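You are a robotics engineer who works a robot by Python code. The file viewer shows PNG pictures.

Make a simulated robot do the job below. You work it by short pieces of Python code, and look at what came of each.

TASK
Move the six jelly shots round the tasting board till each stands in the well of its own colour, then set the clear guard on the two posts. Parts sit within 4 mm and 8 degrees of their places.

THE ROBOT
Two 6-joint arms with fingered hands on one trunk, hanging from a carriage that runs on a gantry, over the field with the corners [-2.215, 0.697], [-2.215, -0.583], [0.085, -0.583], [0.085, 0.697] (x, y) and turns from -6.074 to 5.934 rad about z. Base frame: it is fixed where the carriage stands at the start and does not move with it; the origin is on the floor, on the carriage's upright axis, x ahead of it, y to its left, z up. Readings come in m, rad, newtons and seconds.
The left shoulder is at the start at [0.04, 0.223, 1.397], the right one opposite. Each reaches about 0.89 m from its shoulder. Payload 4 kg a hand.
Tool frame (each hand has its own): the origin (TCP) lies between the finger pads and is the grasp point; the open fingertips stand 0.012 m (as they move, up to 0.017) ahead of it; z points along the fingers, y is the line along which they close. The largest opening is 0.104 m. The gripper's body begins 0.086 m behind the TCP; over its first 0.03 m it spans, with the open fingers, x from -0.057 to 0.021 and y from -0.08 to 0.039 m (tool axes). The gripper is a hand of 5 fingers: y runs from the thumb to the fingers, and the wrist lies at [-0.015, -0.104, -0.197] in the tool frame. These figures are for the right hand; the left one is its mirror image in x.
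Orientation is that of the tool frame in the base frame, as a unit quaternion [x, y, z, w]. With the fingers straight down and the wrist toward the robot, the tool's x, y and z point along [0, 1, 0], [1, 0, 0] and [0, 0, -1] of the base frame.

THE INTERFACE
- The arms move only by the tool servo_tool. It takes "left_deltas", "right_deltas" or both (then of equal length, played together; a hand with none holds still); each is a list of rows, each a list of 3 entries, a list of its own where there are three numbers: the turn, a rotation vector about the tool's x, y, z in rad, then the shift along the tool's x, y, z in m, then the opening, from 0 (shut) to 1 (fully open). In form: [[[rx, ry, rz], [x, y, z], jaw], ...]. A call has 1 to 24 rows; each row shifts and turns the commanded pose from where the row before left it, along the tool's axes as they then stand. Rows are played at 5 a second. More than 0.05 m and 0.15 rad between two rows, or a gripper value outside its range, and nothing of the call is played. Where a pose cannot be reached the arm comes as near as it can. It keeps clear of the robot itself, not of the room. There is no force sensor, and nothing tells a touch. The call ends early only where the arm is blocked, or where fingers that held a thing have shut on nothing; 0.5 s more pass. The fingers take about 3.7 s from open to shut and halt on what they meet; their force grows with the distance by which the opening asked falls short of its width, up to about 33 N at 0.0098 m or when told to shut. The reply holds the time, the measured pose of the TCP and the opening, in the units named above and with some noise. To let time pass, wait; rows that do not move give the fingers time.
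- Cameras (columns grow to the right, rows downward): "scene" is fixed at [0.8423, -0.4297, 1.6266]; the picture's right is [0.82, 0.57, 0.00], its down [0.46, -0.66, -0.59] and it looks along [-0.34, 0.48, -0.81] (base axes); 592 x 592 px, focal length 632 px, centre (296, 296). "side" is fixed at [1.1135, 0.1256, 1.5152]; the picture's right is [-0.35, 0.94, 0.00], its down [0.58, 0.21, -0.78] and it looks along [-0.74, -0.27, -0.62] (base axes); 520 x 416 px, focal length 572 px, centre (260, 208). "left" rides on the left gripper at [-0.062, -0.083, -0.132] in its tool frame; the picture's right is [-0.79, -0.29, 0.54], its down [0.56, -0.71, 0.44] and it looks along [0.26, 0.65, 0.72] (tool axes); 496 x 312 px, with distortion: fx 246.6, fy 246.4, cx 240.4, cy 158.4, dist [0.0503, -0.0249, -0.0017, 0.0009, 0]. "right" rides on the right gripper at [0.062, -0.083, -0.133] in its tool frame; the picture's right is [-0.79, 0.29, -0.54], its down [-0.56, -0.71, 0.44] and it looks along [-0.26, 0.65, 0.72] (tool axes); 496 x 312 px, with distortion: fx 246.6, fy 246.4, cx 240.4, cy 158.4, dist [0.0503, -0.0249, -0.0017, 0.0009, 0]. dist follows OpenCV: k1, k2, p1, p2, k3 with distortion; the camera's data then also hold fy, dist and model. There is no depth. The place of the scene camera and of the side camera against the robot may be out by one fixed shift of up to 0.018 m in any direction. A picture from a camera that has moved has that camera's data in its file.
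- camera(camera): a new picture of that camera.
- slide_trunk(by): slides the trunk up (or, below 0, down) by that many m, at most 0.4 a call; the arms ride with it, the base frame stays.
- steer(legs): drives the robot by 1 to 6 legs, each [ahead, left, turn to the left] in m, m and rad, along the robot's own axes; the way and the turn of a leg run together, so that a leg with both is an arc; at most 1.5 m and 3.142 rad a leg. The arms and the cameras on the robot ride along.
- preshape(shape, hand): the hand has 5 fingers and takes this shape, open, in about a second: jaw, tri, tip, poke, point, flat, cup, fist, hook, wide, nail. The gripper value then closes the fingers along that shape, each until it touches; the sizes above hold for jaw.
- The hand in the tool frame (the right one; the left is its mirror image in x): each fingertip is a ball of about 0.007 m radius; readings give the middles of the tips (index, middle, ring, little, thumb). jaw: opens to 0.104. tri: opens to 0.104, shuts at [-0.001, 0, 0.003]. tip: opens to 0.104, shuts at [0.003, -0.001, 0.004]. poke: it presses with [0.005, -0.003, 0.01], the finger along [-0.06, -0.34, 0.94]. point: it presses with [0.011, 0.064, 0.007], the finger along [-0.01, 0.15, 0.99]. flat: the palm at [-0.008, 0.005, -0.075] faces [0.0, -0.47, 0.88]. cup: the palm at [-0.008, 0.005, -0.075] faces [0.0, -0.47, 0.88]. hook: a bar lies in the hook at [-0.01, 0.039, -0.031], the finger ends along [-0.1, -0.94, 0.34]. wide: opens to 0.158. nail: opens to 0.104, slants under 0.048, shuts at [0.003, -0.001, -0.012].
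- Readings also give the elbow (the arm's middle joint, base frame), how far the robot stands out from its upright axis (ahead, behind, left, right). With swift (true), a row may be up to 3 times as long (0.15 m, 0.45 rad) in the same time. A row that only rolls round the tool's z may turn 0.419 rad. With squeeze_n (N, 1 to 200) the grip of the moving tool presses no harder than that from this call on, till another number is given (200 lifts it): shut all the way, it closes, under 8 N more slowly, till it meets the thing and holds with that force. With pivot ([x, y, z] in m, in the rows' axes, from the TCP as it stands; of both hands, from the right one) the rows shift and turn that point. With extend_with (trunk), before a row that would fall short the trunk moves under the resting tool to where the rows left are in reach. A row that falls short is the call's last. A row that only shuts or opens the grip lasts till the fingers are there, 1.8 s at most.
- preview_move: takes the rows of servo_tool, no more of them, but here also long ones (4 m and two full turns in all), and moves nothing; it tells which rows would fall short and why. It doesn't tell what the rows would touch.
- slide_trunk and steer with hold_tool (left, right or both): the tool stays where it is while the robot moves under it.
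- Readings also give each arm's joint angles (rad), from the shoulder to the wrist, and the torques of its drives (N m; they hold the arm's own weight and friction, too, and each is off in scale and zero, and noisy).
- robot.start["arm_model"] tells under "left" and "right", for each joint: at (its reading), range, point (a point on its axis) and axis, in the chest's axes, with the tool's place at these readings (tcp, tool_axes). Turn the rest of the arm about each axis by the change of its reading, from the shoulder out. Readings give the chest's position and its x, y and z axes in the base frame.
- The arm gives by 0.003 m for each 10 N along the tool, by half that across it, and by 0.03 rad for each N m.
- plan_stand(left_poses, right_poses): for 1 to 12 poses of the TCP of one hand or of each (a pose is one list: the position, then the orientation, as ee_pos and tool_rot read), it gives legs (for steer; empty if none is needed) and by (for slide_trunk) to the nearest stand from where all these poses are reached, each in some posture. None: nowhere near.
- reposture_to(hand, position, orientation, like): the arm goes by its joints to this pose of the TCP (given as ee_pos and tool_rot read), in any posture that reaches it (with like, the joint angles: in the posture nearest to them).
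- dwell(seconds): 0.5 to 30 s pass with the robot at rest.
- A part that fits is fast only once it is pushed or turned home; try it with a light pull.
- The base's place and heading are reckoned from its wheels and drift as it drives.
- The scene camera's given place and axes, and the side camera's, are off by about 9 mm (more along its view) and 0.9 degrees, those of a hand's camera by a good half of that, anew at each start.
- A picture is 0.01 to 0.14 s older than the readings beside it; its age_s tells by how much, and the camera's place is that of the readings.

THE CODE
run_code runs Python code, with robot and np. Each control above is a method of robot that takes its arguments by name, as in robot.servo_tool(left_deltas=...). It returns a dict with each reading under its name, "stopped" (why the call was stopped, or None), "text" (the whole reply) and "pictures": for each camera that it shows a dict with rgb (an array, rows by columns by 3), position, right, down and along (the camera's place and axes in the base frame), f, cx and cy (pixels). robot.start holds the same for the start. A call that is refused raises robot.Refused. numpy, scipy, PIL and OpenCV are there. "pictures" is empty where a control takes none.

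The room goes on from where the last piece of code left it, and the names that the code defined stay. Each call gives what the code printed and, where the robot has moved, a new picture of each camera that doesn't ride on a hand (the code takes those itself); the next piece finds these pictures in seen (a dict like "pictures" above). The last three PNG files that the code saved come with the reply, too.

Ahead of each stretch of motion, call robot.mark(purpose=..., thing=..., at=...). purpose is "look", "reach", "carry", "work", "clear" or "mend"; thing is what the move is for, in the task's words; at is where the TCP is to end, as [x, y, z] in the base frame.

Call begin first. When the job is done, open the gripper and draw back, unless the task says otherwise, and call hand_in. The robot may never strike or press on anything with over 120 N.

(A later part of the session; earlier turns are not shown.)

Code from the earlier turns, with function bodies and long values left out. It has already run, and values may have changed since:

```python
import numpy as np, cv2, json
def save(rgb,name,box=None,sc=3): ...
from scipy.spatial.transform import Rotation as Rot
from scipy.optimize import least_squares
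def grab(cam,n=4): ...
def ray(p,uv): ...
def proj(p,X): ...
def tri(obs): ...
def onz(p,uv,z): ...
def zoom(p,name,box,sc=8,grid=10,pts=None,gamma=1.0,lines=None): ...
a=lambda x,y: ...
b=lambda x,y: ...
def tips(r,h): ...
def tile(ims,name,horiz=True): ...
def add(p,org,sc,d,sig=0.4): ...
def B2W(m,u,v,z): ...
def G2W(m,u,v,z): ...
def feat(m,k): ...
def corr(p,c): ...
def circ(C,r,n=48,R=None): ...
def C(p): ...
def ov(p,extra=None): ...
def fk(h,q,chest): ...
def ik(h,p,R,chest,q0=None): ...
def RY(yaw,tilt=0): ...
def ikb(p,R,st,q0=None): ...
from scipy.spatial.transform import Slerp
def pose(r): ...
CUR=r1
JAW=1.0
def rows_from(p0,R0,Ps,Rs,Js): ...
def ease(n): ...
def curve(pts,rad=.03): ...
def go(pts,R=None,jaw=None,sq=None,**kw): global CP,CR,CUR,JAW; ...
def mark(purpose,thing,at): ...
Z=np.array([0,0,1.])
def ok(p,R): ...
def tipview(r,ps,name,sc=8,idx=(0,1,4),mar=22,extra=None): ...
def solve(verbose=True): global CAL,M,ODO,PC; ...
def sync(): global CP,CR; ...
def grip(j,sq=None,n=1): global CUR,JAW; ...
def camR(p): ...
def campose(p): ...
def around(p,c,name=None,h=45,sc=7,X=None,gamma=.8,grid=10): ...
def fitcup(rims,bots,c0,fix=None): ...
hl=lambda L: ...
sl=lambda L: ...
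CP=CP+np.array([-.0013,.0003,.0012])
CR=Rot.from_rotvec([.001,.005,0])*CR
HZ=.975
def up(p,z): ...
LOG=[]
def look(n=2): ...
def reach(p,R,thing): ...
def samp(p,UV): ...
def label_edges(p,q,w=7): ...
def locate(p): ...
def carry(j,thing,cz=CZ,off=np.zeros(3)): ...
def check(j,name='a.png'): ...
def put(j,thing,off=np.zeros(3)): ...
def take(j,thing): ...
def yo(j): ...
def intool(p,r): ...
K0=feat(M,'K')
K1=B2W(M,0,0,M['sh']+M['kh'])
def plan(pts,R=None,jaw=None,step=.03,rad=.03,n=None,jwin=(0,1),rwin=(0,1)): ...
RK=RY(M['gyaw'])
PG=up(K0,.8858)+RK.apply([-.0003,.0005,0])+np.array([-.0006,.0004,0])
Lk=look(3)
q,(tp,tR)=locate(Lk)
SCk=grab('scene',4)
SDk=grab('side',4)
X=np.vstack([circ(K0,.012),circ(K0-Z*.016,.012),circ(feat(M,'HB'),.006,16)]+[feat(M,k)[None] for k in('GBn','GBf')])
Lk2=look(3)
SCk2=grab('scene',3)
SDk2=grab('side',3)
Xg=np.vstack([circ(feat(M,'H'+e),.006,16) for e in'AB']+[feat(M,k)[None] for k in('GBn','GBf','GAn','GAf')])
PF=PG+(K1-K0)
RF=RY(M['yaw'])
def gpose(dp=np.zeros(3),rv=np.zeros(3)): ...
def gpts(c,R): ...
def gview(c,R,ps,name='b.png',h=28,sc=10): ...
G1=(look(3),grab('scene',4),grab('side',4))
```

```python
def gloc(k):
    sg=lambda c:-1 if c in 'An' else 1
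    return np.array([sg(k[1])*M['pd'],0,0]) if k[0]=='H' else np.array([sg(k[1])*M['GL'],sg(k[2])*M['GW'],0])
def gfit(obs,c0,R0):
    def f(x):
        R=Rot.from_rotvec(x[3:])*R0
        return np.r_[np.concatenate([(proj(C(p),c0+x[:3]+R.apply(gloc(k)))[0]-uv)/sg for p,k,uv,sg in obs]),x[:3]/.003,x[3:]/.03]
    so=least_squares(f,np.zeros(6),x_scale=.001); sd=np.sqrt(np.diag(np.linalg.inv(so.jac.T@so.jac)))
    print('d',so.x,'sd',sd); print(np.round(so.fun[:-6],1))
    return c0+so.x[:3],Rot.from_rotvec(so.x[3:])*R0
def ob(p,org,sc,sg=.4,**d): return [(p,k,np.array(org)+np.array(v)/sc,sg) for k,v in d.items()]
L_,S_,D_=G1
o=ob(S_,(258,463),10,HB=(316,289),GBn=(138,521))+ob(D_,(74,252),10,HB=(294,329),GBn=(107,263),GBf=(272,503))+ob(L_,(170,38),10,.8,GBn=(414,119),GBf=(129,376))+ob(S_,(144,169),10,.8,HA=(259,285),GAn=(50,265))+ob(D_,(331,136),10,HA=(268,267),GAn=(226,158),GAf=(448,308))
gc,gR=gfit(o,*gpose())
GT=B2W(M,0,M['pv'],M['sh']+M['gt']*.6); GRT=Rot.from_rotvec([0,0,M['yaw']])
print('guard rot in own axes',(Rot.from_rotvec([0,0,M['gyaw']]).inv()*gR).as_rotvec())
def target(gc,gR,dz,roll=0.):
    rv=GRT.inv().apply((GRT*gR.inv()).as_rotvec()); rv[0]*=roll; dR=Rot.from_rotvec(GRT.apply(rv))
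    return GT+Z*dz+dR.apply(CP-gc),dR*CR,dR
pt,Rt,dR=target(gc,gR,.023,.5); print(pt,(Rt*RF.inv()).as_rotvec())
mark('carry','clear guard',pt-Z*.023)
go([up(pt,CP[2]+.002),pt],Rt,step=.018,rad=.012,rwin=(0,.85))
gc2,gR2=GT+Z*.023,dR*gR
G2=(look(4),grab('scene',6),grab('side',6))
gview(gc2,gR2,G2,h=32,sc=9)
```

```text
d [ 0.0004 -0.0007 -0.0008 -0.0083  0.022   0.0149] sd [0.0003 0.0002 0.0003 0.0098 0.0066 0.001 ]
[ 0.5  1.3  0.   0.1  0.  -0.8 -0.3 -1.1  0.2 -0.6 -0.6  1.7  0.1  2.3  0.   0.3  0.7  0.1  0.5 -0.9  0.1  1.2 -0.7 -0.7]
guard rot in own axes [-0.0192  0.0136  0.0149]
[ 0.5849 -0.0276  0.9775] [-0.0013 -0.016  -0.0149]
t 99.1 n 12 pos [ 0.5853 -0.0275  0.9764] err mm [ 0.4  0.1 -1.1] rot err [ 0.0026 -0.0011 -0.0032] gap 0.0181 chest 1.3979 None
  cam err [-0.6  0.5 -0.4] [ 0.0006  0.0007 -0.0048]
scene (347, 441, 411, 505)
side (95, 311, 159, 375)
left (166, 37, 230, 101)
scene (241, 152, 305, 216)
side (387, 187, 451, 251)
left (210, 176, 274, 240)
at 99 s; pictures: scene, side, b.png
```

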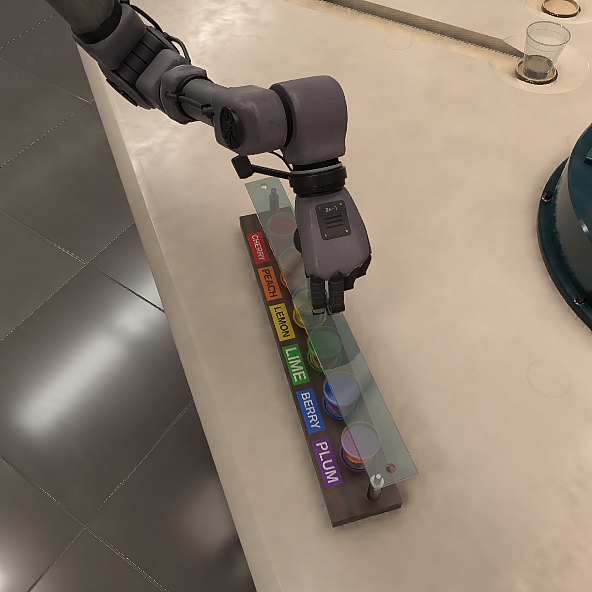

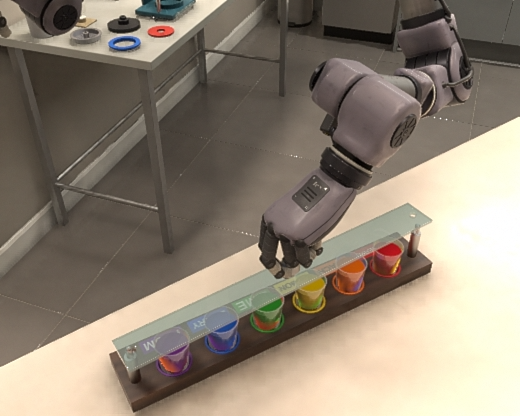

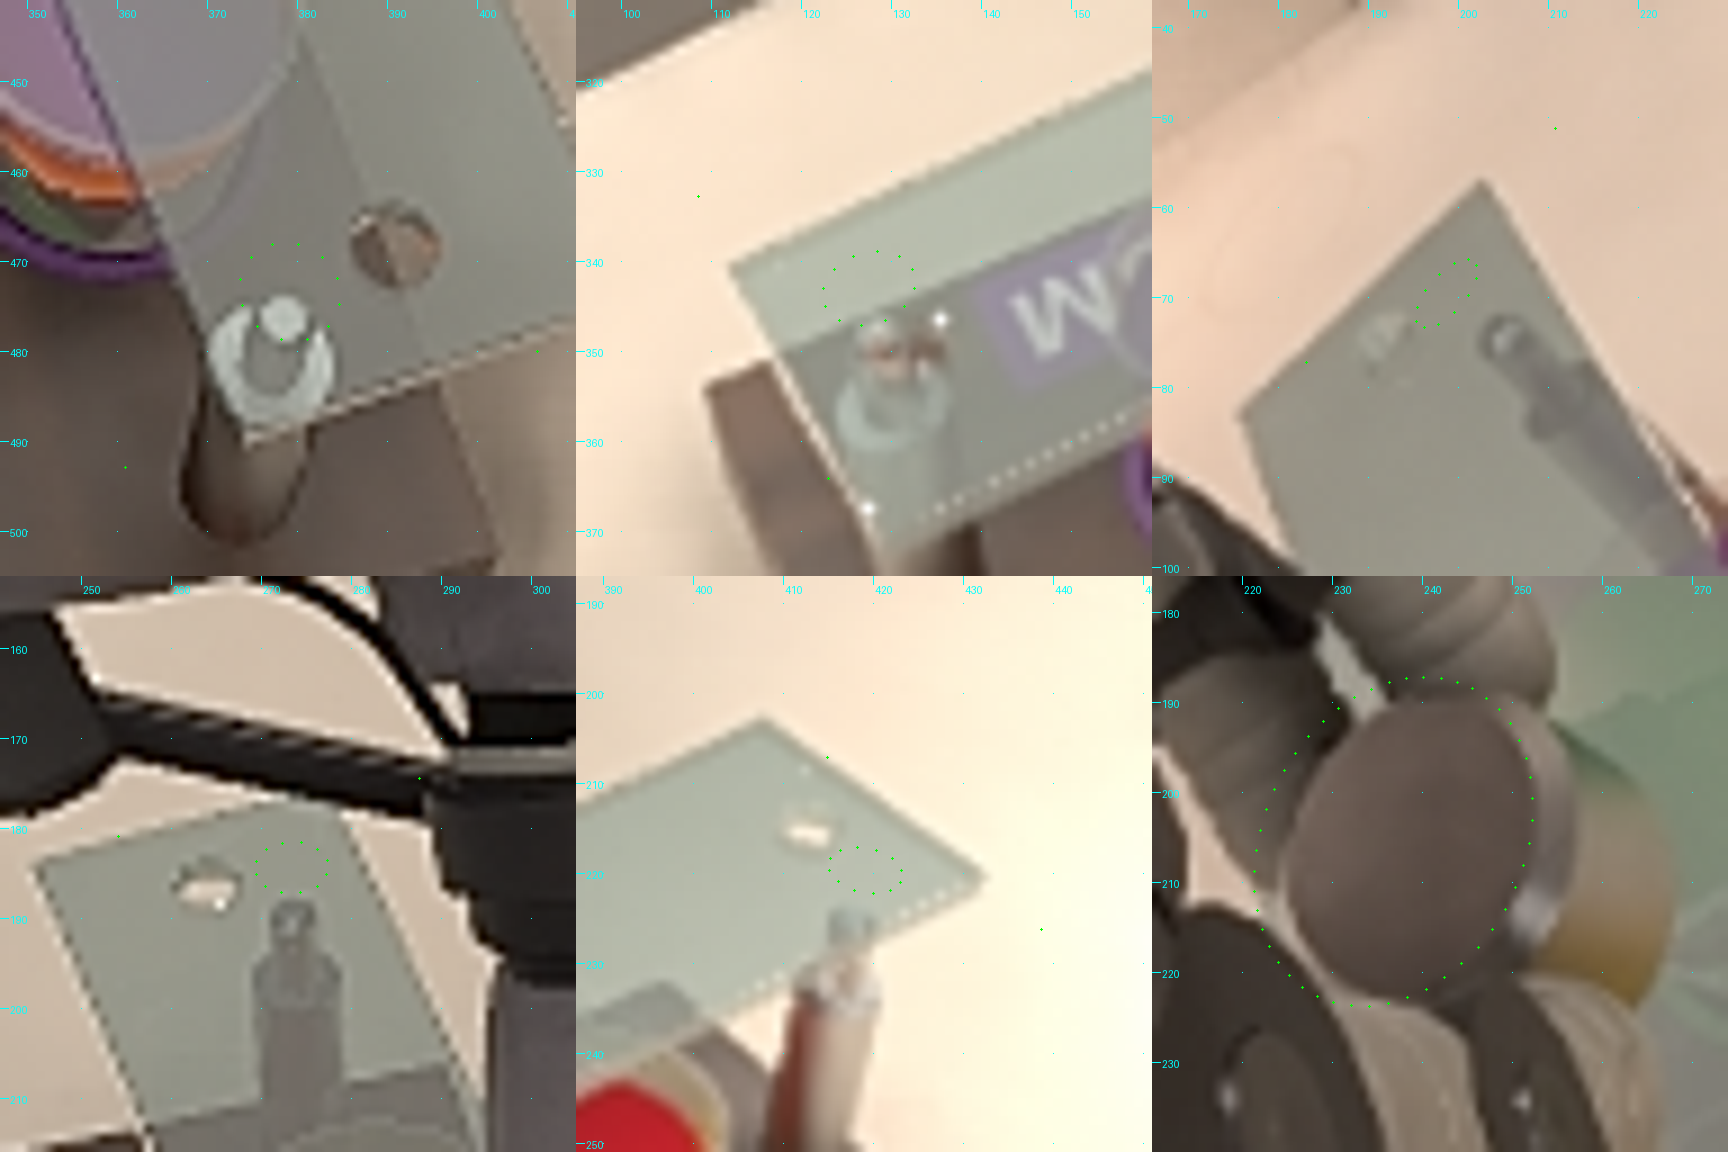

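```python
L_,S_,D_=G2
o=ob(S_,(347,441),9,HB=(396,245),GBn=(247,447))+ob(D_,(95,311),9,GBn=(150,267),GBf=(312,547))+ob(L_,(166,37),9,.8,GBn=(329,178),GBf=(85,414))+ob(S_,(241,152),9,HA=(206,311),GAn=(31,289))+ob(D_,(387,187),9,HA=(233,253),GAn=(186,139),GAf=(413,303))
gc2,gR2=gfit(o,gc2,gR2)
print((GRT.inv()*gR2).as_rotvec(),GRT.inv().apply(gc2-GT))
for p,cp_,cr_,r in LOG[-3:]: print(r['time'],np.array(r['left_fingertips'])[[0,1,4]].tolist(),r['left_finger_gap'],r['left_joint torques'])
G3=(look(2),grab('scene',2),grab('side',2))
gview(gc2,gR2,G3,h=32,sc=9)
tile([zoom(p,None,(195,150,295,260),6,gamma=.6) for p in(Lk2,G1[0],G2[0])],'a.png')
```

```text
d [-0.0005  0.0001  0.0004  0.0028 -0.0074  0.0605] sd [0.0002 0.0002 0.0003 0.0087 0.0069 0.0008]
[-0.3  1.8 -0.5 -3.   0.2  0.3 -1.3 -0.4 -0.5  1.3 -0.3  1.6  0.8 -0.   0.5 -0.3 -0.3 -0.7 -0.3  0.7 -1.3 -0.3]
[-0.003  -0.0036  0.0604] [-0.0004 -0.0003  0.0234]
94.1 [[-0.007, 0.0151, 0.0036], [0.0102, 0.0132, 0.0041], [-0.0005, -0.018, 0.0028]] 0.0181 [7.41, 1.04, 0.43, 10.17, -0.88, 0.54, 0.15]
96.2 [[-0.007, 0.0151, 0.0036], [0.0102, 0.0132, 0.0041], [-0.0005, -0.018, 0.0028]] 0.0181 [10.08, 0.22, 0.7, 9.54, -0.51, 0.73, 0.15]
99.1 [[-0.007, 0.0151, 0.0036], [0.0103, 0.0122, 0.0039], [-0.001, -0.0176, 0.0026]] 0.0181 [13.84, 10.96, 0.2, 9.5, -0.69, 0.69, 0.16]
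  cam err [-0.6  0.5 -0.4] [ 0.0006  0.0007 -0.0048]
scene (358, 436, 422, 500)
side (100, 318, 164, 382)
left (158, 44, 222, 108)
scene (232, 154, 296, 218)
side (380, 182, 444, 246)
left (210, 176, 274, 240)
at 99 s; pictures: b.png, a.png
```

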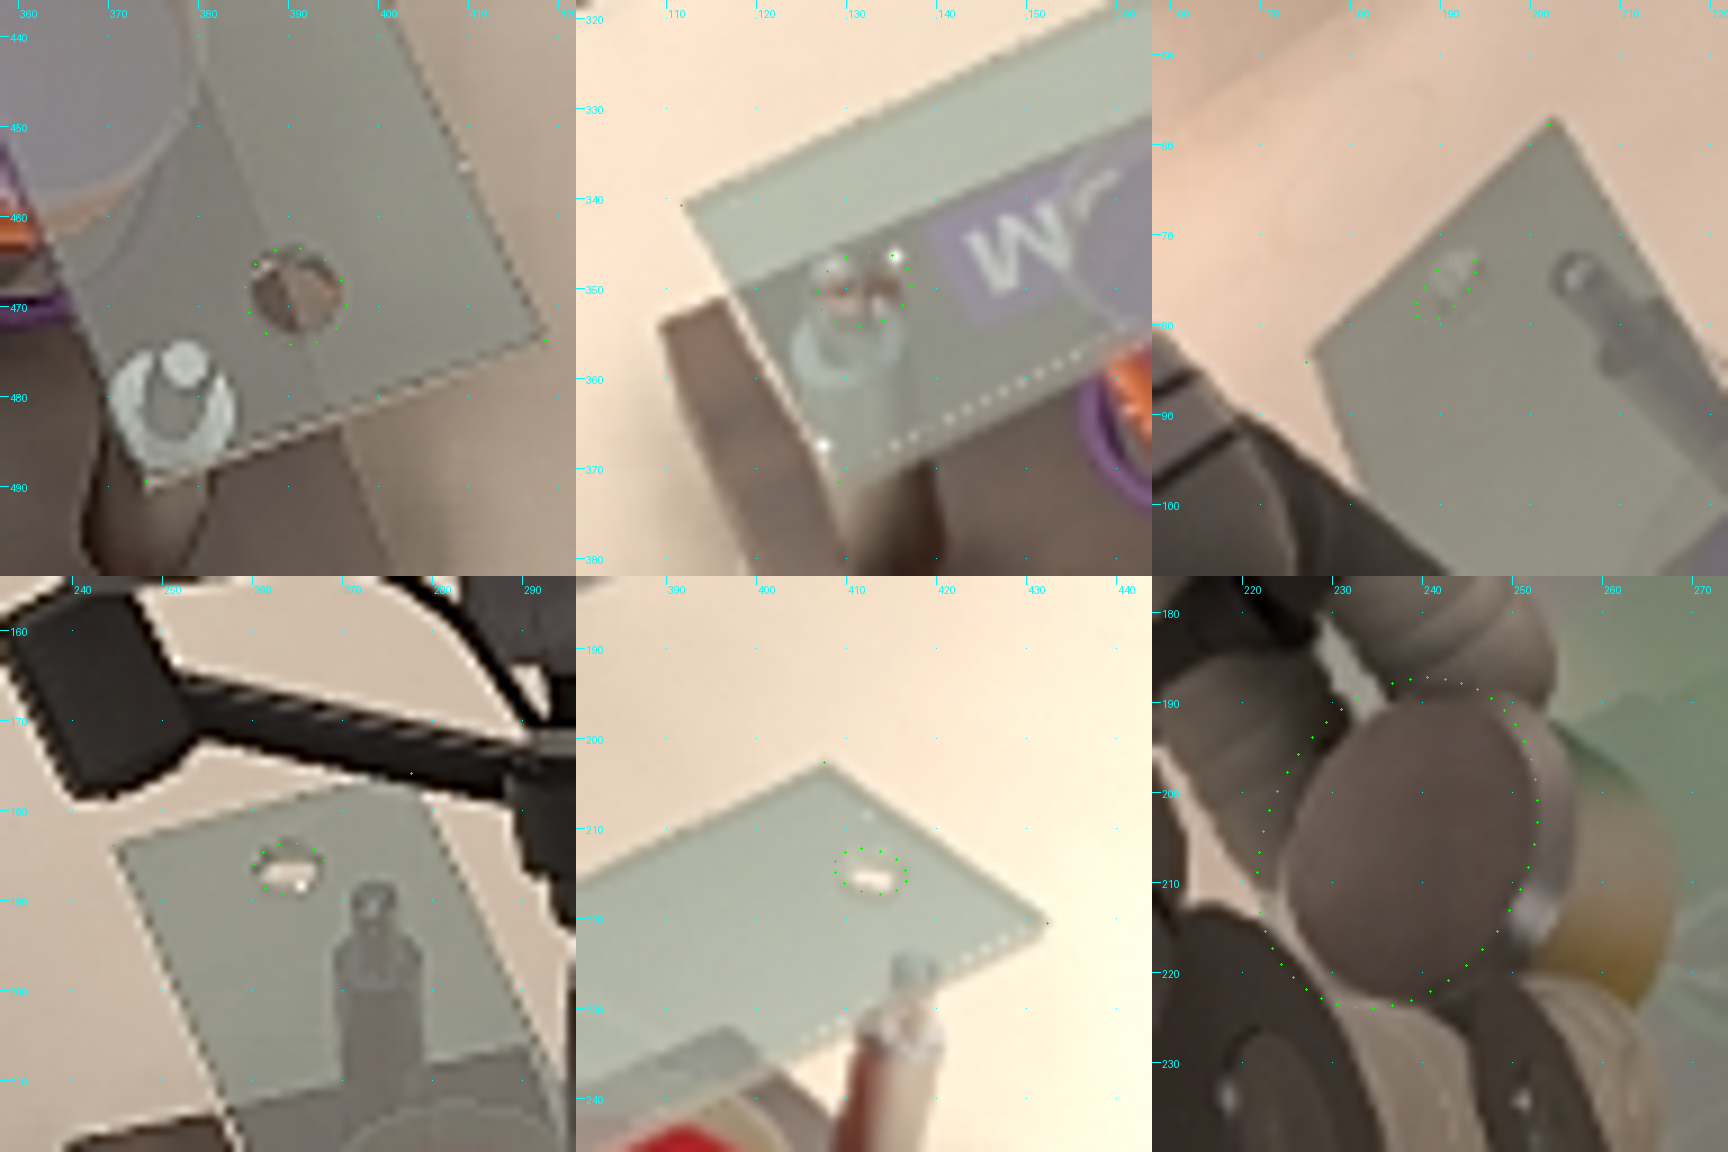

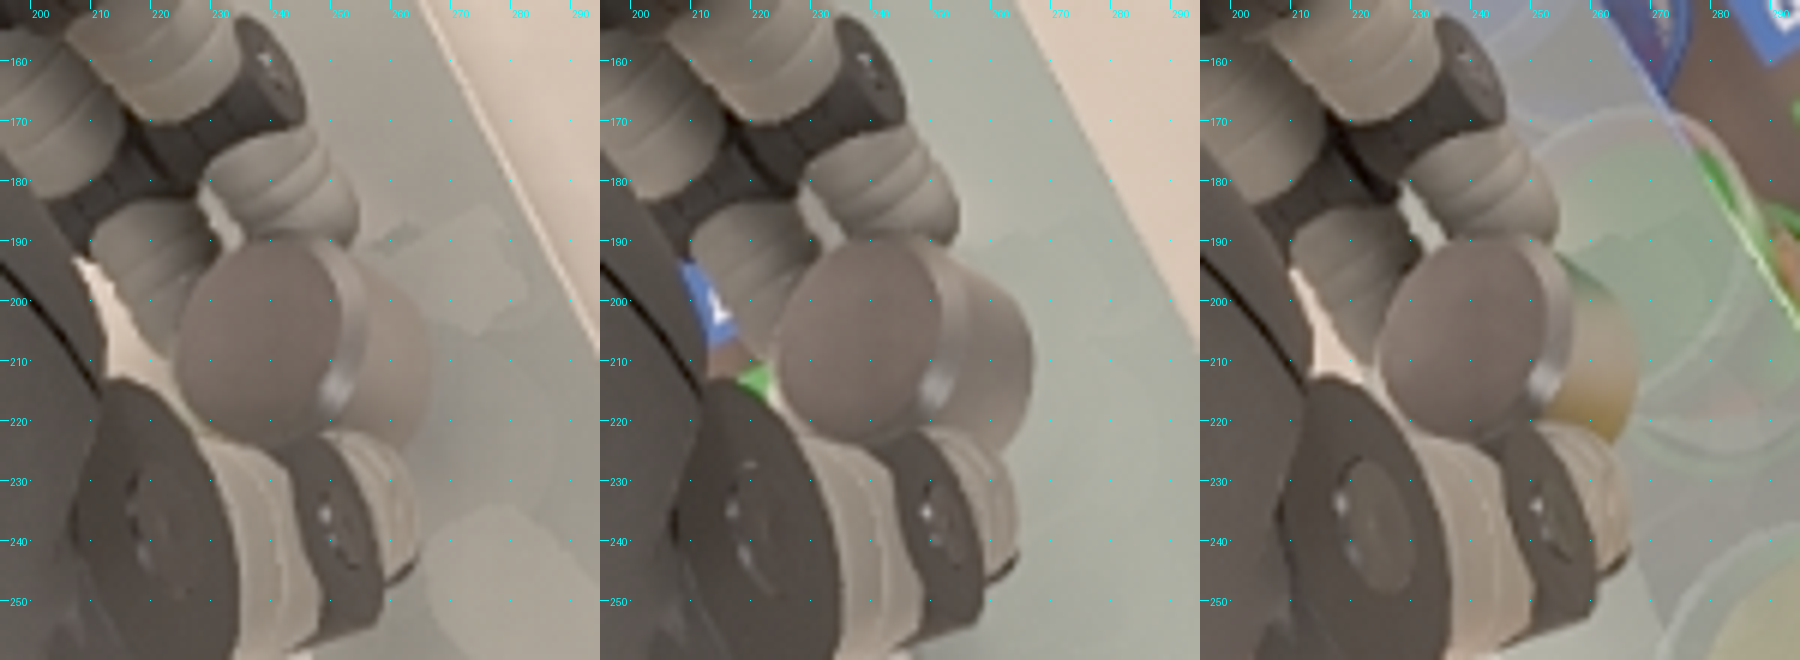

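```python
pt,Rt,dR=target(gc2,gR2,.019,0); print(pt)
go([pt],Rt,n=7)
print(np.array(CUR['left_fingertips'])[[0,1,4]].tolist())
gc3,gR3=GT+Z*.019,dR*gR2
G3=(look(4),grab('scene',6),grab('side',6))
gview(gc3,gR3,G3,h=32,sc=9)
```

```text
[ 0.5855 -0.0277  0.9731]
t 100.8 n 7 pos [ 0.5858 -0.0292  0.9717] err mm [ 0.3 -1.5 -1.4] rot err [-0.0001 -0.002   0.0026] gap 0.0176 chest 1.3979 None
[[-0.007, 0.0151, 0.0036], [0.0103, 0.0122, 0.0039], [0.0007, -0.0197, 0.0026]]
  cam err [0.  0.3 0. ] [-0.0009 -0.0022  0.0018]
scene (346, 442, 410, 506)
side (96, 313, 160, 377)
left (160, 43, 224, 107)
scene (241, 154, 305, 218)
side (386, 189, 450, 253)
left (211, 177, 275, 241)
at 101 s; pictures: scene, side, b.png
```

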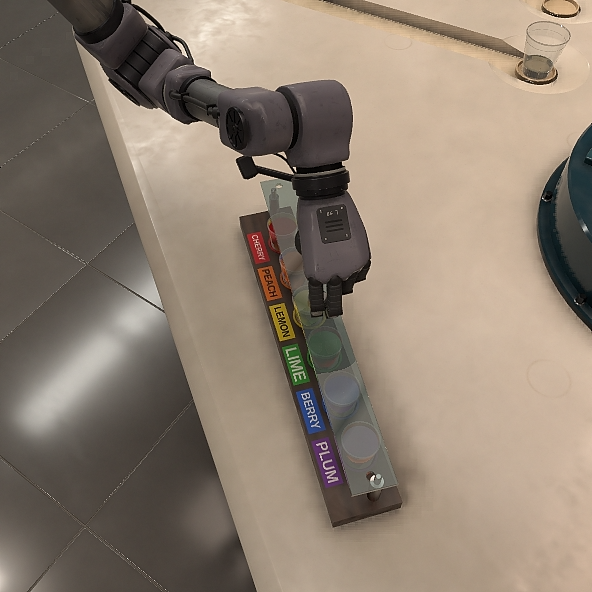

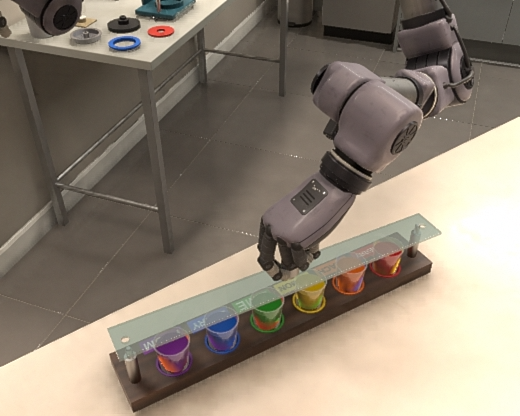

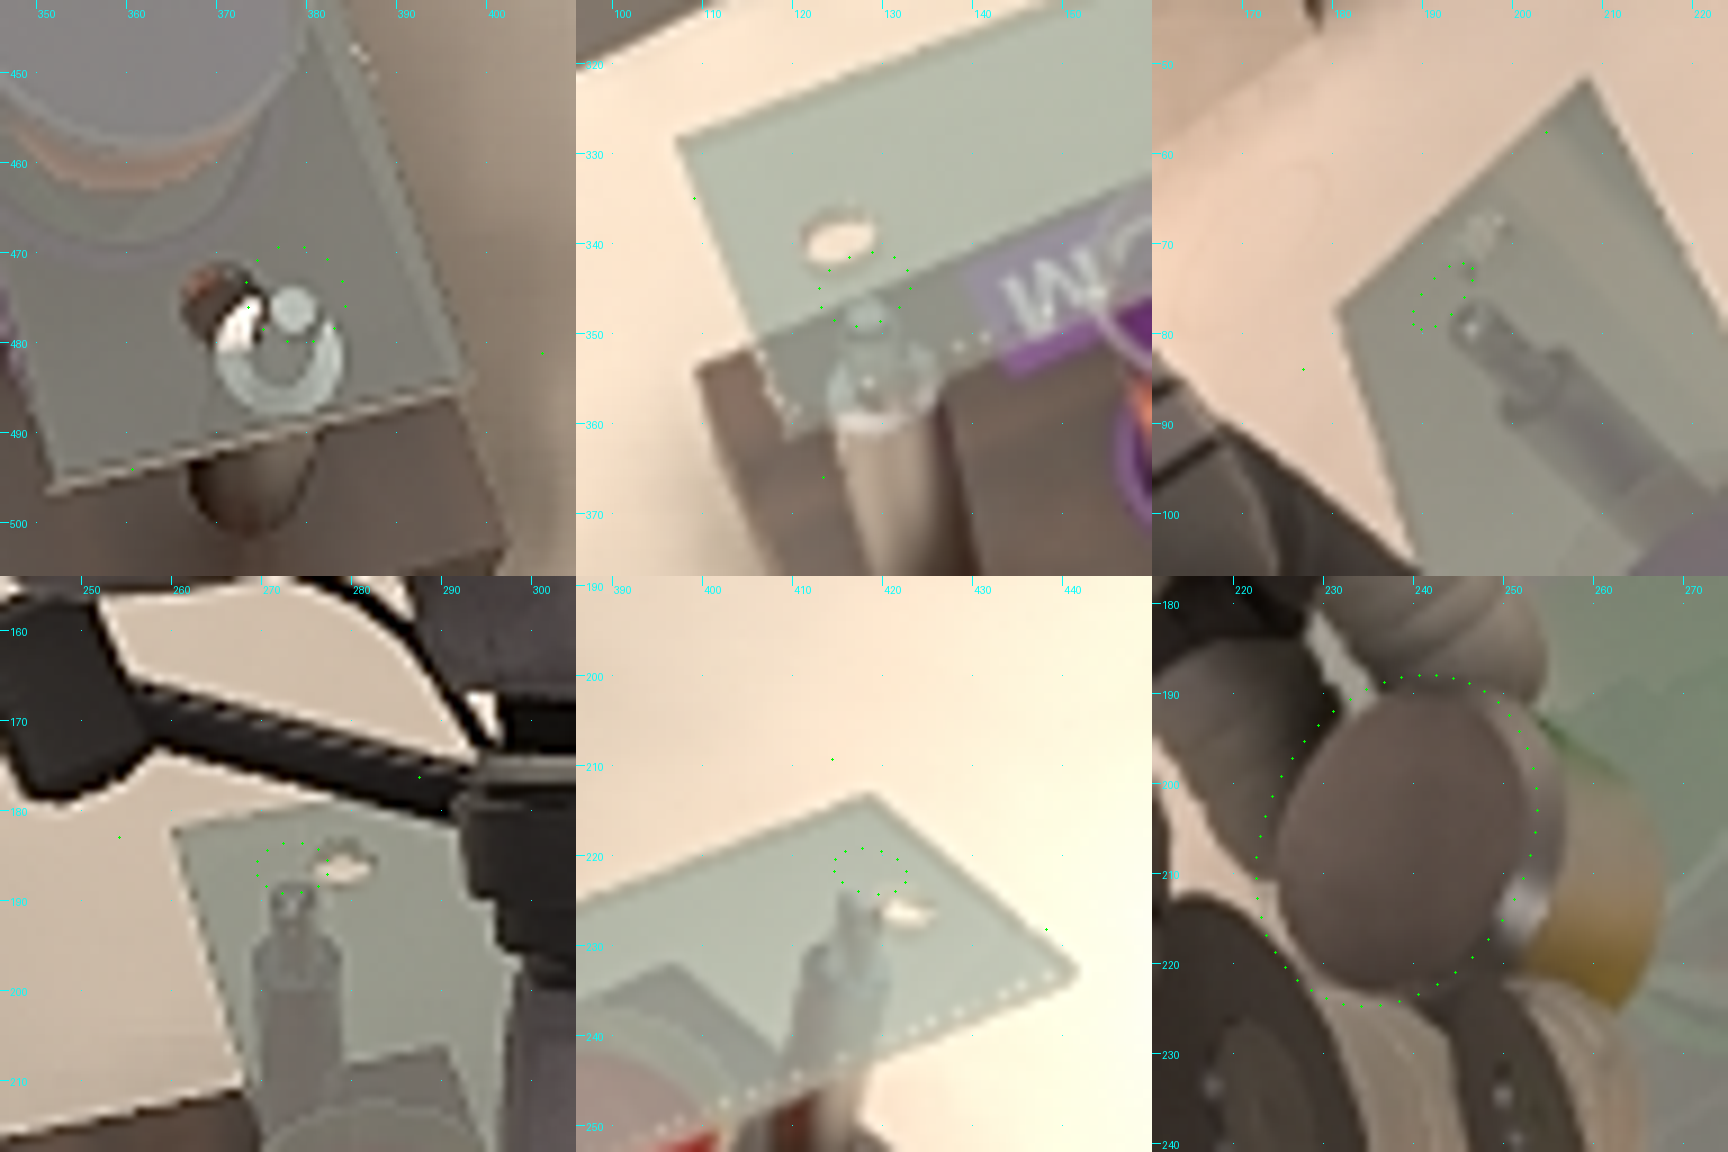

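```python
def edgeB(p):
    # place of the guard's near long edge in the hand picture, rows 60..76
    o=[]
    for v in range(62,78):
        row=p['rgb'][v,200:235,0]; lo,hi=row[:3].mean(),row[-3:].mean(); f=(row-lo)/(hi-lo); k=len(f)-np.argmax(f[::-1]<.5)-1
        o.append(200+k+(.5-f[k])/(f[k+1]-f[k]))
    return np.mean(o)
print([round(edgeB(p),2) for p in(Lk,Lk2,G1[0],G2[0],G3[0])])
for i in range(6):
    r=robot.dwell(seconds=.5); p=grab('left',1)
    print(r['time'],round(edgeB(p),2),np.array(r['left_fingertips'])[[0,1,4]].tolist(),r['left_finger_gap'])
```

```text
[np.float64(223.79), np.float64(223.75), np.float64(221.59), np.float64(210.61), np.float64(218.27)]
101.3 218.35 [[-0.007, 0.0151, 0.0036], [0.0103, 0.0122, 0.0039], [0.0007, -0.0197, 0.0026]] 0.0176
101.8 218.28 [[-0.007, 0.0151, 0.0036], [0.0103, 0.0122, 0.0039], [0.0007, -0.0197, 0.0026]] 0.0176
102.3 218.34 [[-0.007, 0.0151, 0.0036], [0.0103, 0.0122, 0.0039], [0.0007, -0.0197, 0.0026]] 0.0176
102.8 218.35 [[-0.007, 0.0151, 0.0036], [0.0103, 0.0122, 0.0039], [0.0007, -0.0197, 0.0026]] 0.0176
103.4 218.36 [[-0.007, 0.0151, 0.0036], [0.0103, 0.0122, 0.0039], [0.0007, -0.0197, 0.0026]] 0.0176
103.9 218.34 [[-0.007, 0.0151, 0.0036], [0.0103, 0.0122, 0.0039], [0.0007, -0.0197, 0.0026]] 0.0176
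at 104 s; pictures: scene, side
```

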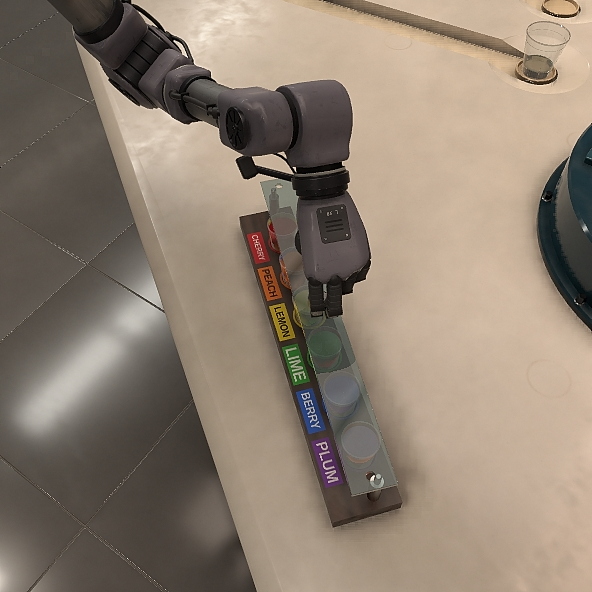

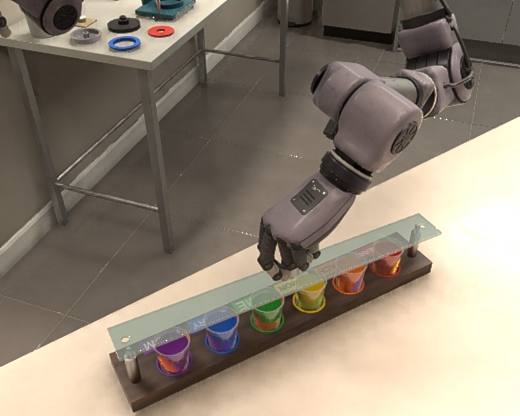

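```python
L_,S_,D_=G3
o=ob(S_,(346,442),9,HB=(224,306),GBn=(47,494),GBf=(470,387))+ob(D_,(96,313),9,HB=(263,241),GBn=(97,136),GBf=(210,438))+ob(L_,(160,43),9,.8,GBn=(436,73),GBf=(180,310))+ob(S_,(241,154),9,HA=(342,289),GAn=(168,254))+ob(D_,(386,189),9,HA=(329,335),GAn=(293,214),GAf=(505,398))
gc3,gR3=gfit(o,gc3,gR3)
print((GRT.inv()*gR3).as_rotvec(),GRT.inv().apply(gc3-GT))
pt,Rt,dR=target(gc3,gR3,.018,0); print(pt)
go([pt],Rt,n=12)
print(np.array(CUR['left_fingertips'])[[0,1,4]].tolist())
gc4,gR4=GT+Z*.018,dR*gR3
G4=(look(4),grab('scene',6),grab('side',6)); print(edgeB(G4[0]))
gview(gc4,gR4,G4,h=32,sc=9)
```

```text
d [ 0.0002 -0.0006 -0.0003 -0.0207  0.0127 -0.0391] sd [0.0002 0.0002 0.0003 0.0082 0.007  0.0008]
[ 0.2  2.9  1.6 -2.8 -0.2 -0.2 -0.4 -0.6  0.3  1.3  0.4 -3.1  0.3  1.1  2.   1.6  0.6  0.4  1.5 -0.4 -1.1 -1.1  0.1  0.3 -1.5 -0. ]
[-0.0271 -0.0034 -0.0391] [ 0.0006 -0.0003  0.0187]
[ 0.5852 -0.0272  0.9724]
t 106.4 n 12 pos [ 0.5844 -0.028   0.9714] err mm [-0.8 -0.8 -1. ] rot err [-0.0006 -0.0038  0.0002] gap 0.0176 chest 1.3979 None
[[-0.007, 0.0151, 0.0036], [0.0103, 0.0122, 0.0039], [0.0007, -0.0197, 0.0026]]
  cam err [ 0.5 -0.  -0.7] [-0.0016 -0.0029 -0.0025]
217.63265298546634
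scene (346, 442, 410, 506)
side (96, 313, 160, 377)
left (164, 39, 228, 103)
scene (241, 154, 305, 218)
side (386, 190, 450, 254)
left (211, 176, 275, 240)
at 106 s; pictures: scene, side, b.png
```

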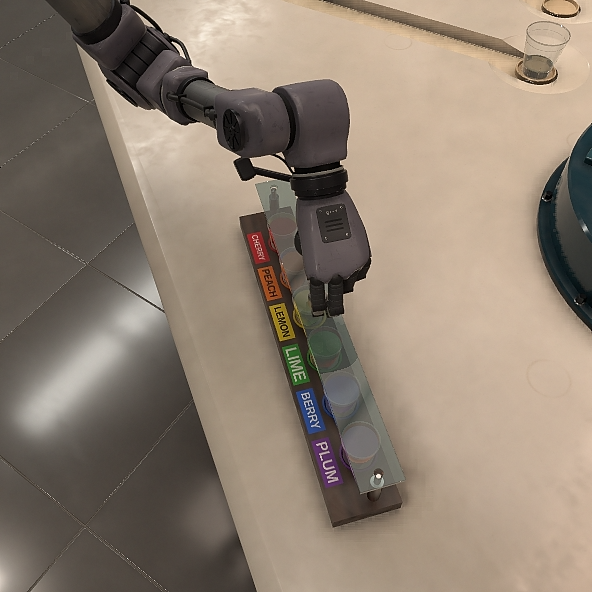

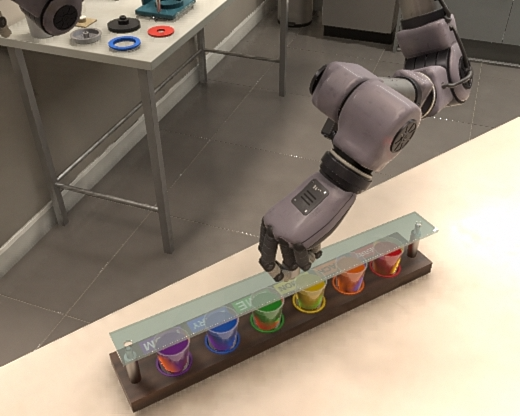

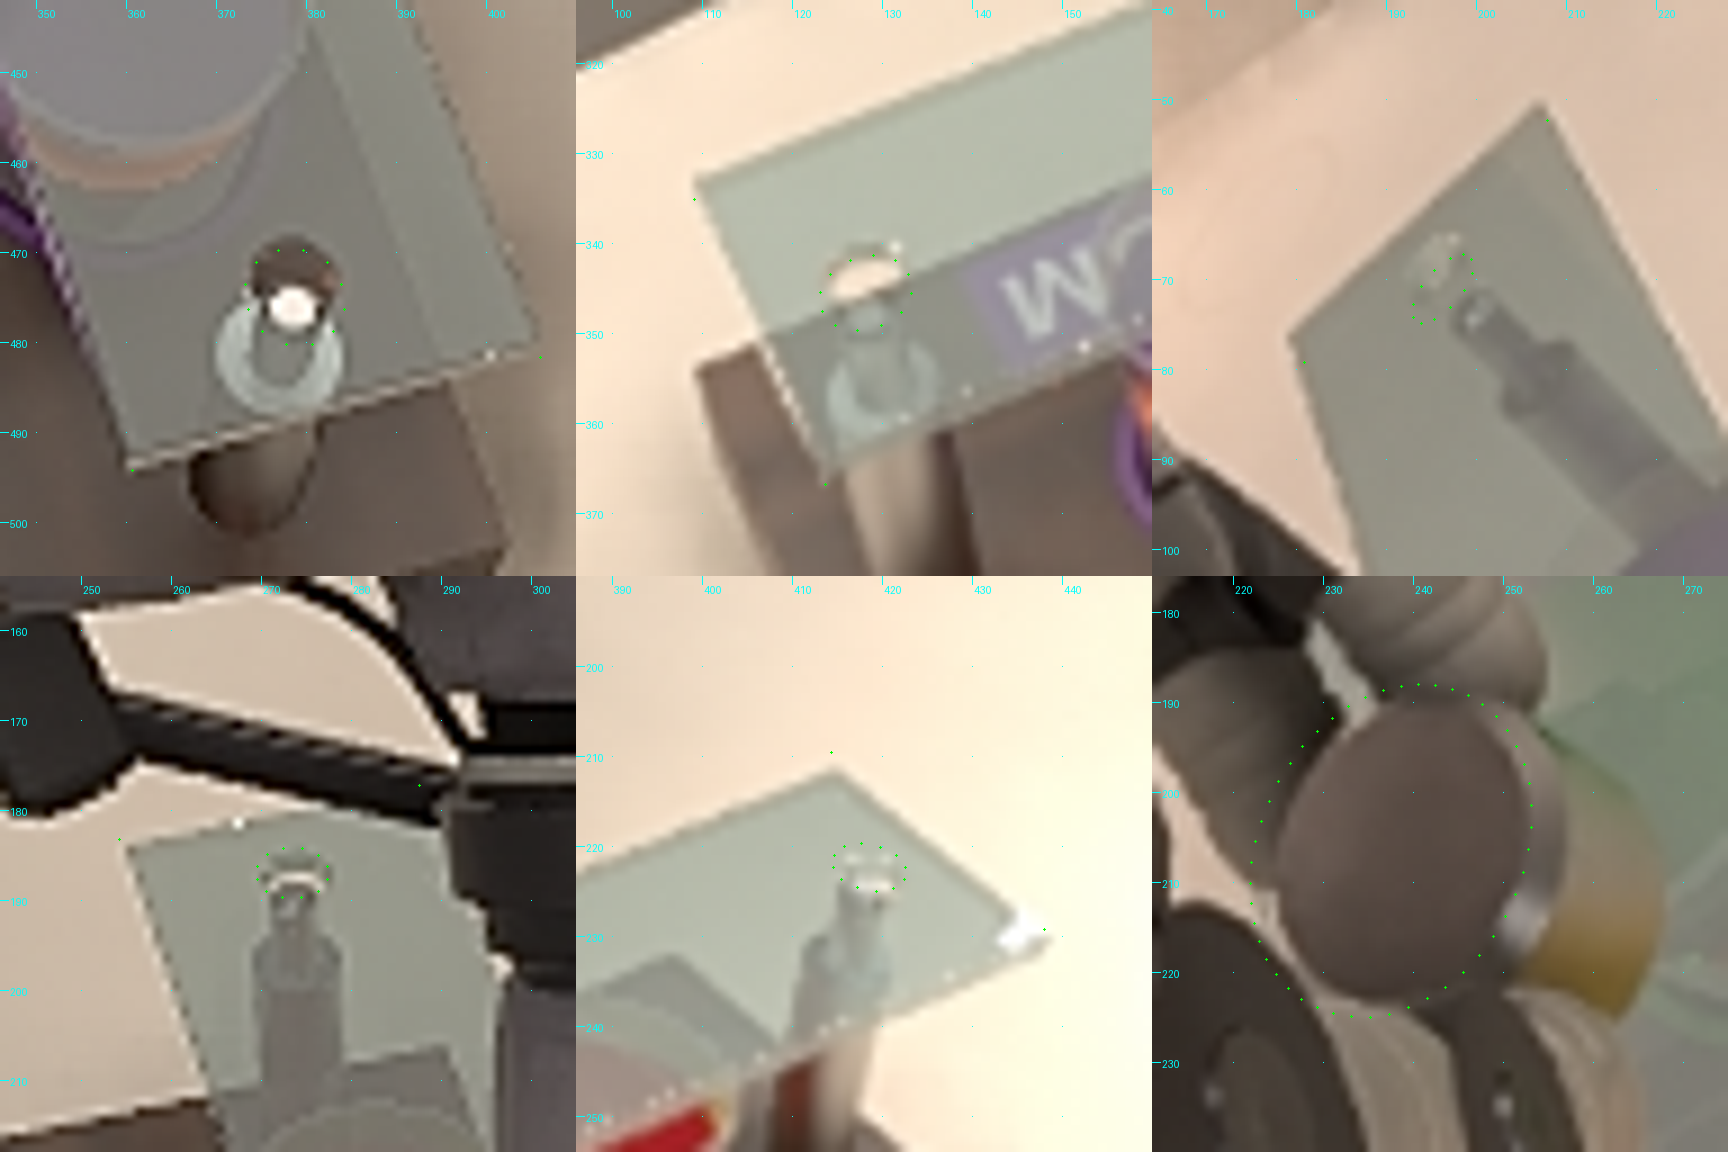

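```python
go([CP-Z*.010],n=7)
G5=(look(3),grab('scene',4),grab('side',4)); print(edgeB(G5[0]))
gview(GT+Z*.008,gR4,G5,h=32,sc=9)
```

```text
t 107.8 n 7 pos [ 0.5836 -0.0275  0.9611] err mm [-1.6 -0.3 -1.3] rot err [-0.0006 -0.0038  0.0002] gap 0.0176 chest 1.3979 None
  cam err [-1.1 -0.5  0.7] [-0.0028 -0.0039 -0.0012]
217.33983758622148
scene (345, 446, 409, 510)
side (97, 318, 161, 382)
left (164, 40, 228, 104)
scene (241, 159, 305, 223)
side (385, 195, 449, 259)
left (211, 177, 275, 241)
at 108 s; pictures: scene, side, b.png
```

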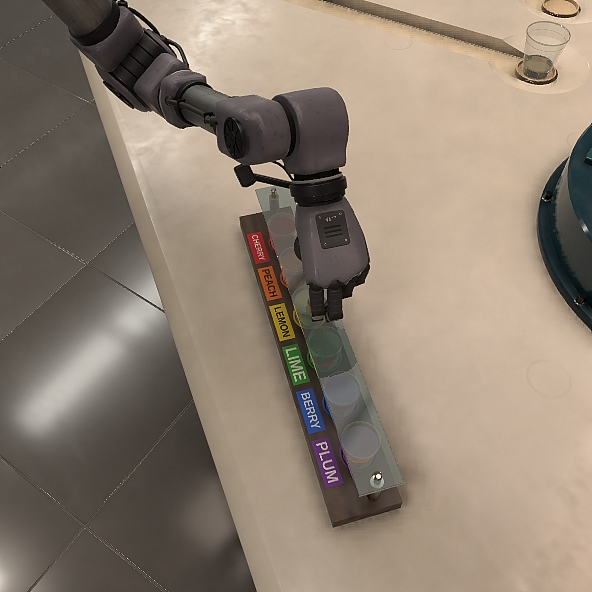

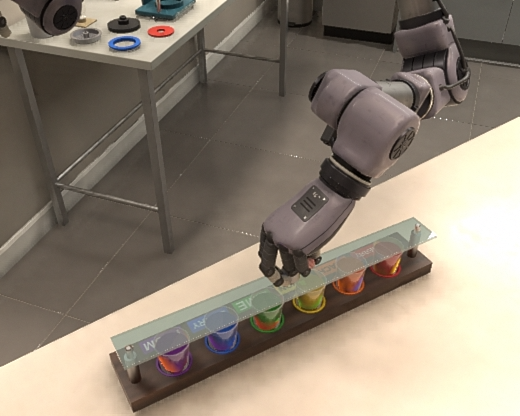

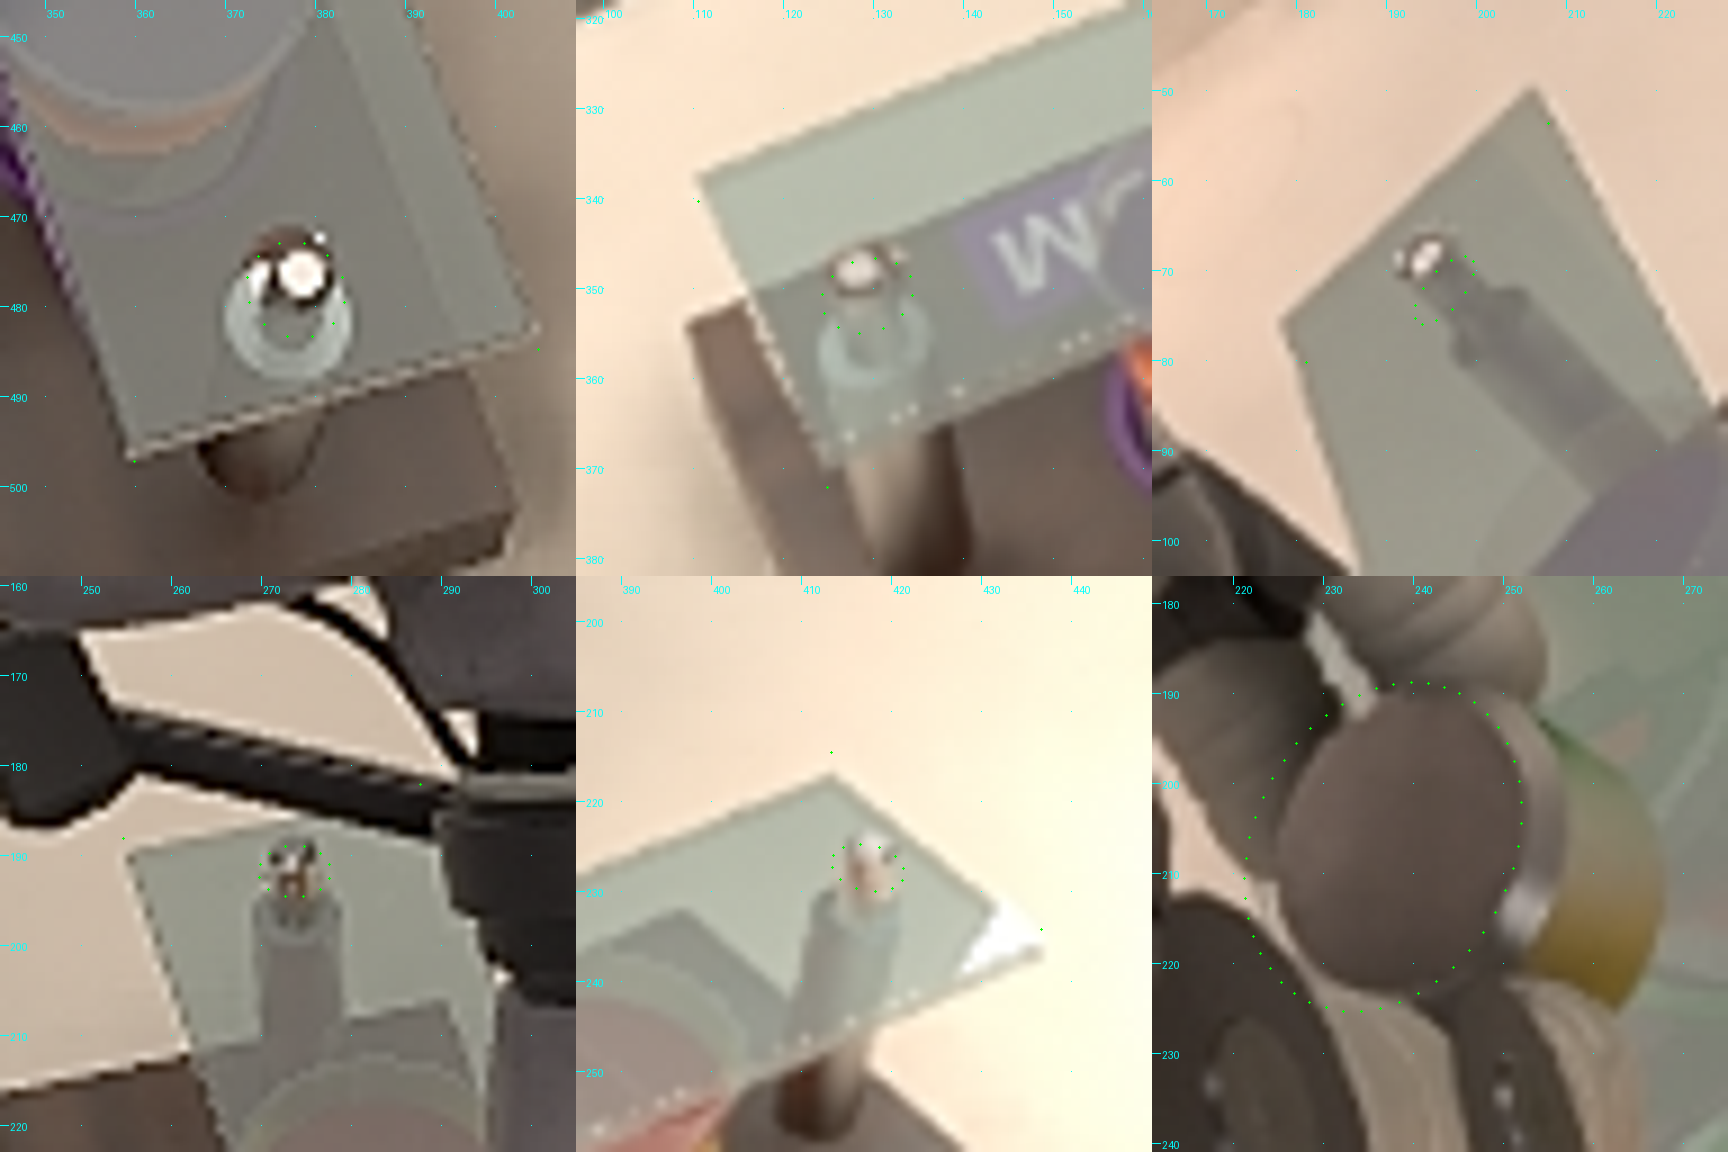

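```python
dR=Rot.from_rotvec(GRT.apply([0,.014,0]))
go([CP-Z*.0088+GRT.apply([.0004,.0002,0])],dR*CR,n=6)
G6=(look(3),grab('scene',4),grab('side',4)); print(edgeB(G6[0]))
gview(GT,GRT,G6,h=32,sc=9)
```

```text
t 109.1 n 6 pos [ 0.5852 -0.0273  0.9551] err mm [-0.5 -0.   1.5] rot err [ 0.0016 -0.0052 -0.0015] gap 0.0176 chest 1.398 None
  cam err [ 0.1 -0.5  1.5] [ 0.0015 -0.0045 -0.0021]
Traceback (most recent call last):
  File "code41", line 4, in <module>
    G6=(look(3),grab('scene',4),grab('side',4)); print(edgeB(G6[0]))
                                                       ~~~~~^^^^^^^
  File "code38", line 7, in edgeB
    o.append(200+k+(.5-f[k])/(f[k+1]-f[k]))
                              ~^^^^^
IndexError: index 35 is out of bounds for axis 0 with size 35
at 109 s; pictures: scene, side
```

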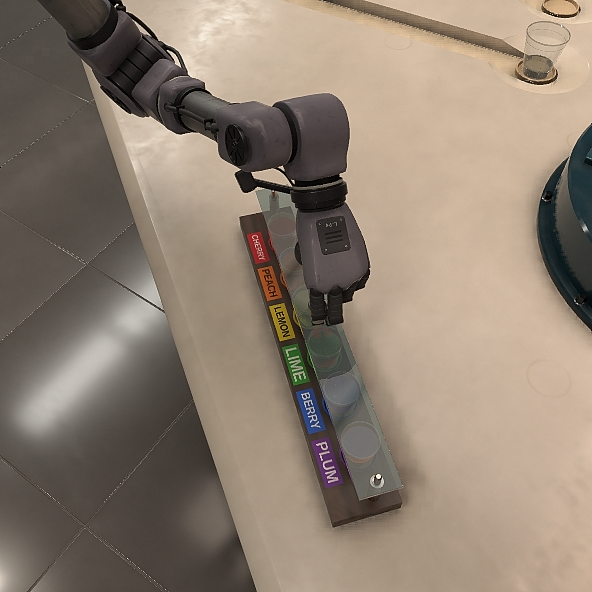

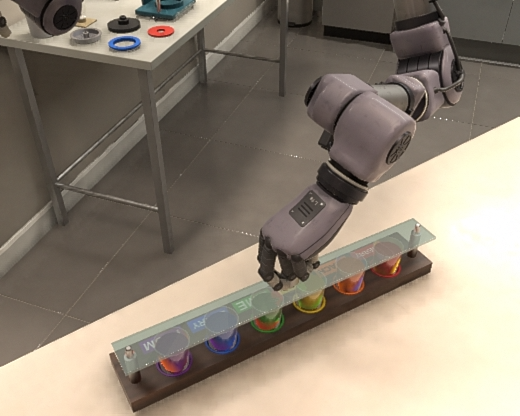

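```python
gview(GT,GRT,G6,h=32,sc=9)
```

```text
scene (345, 448, 409, 512)
side (98, 323, 162, 387)
left (163, 38, 227, 102)
scene (241, 163, 305, 227)
side (384, 199, 448, 263)
left (212, 178, 276, 242)
at 109 s; pictures: b.png
```

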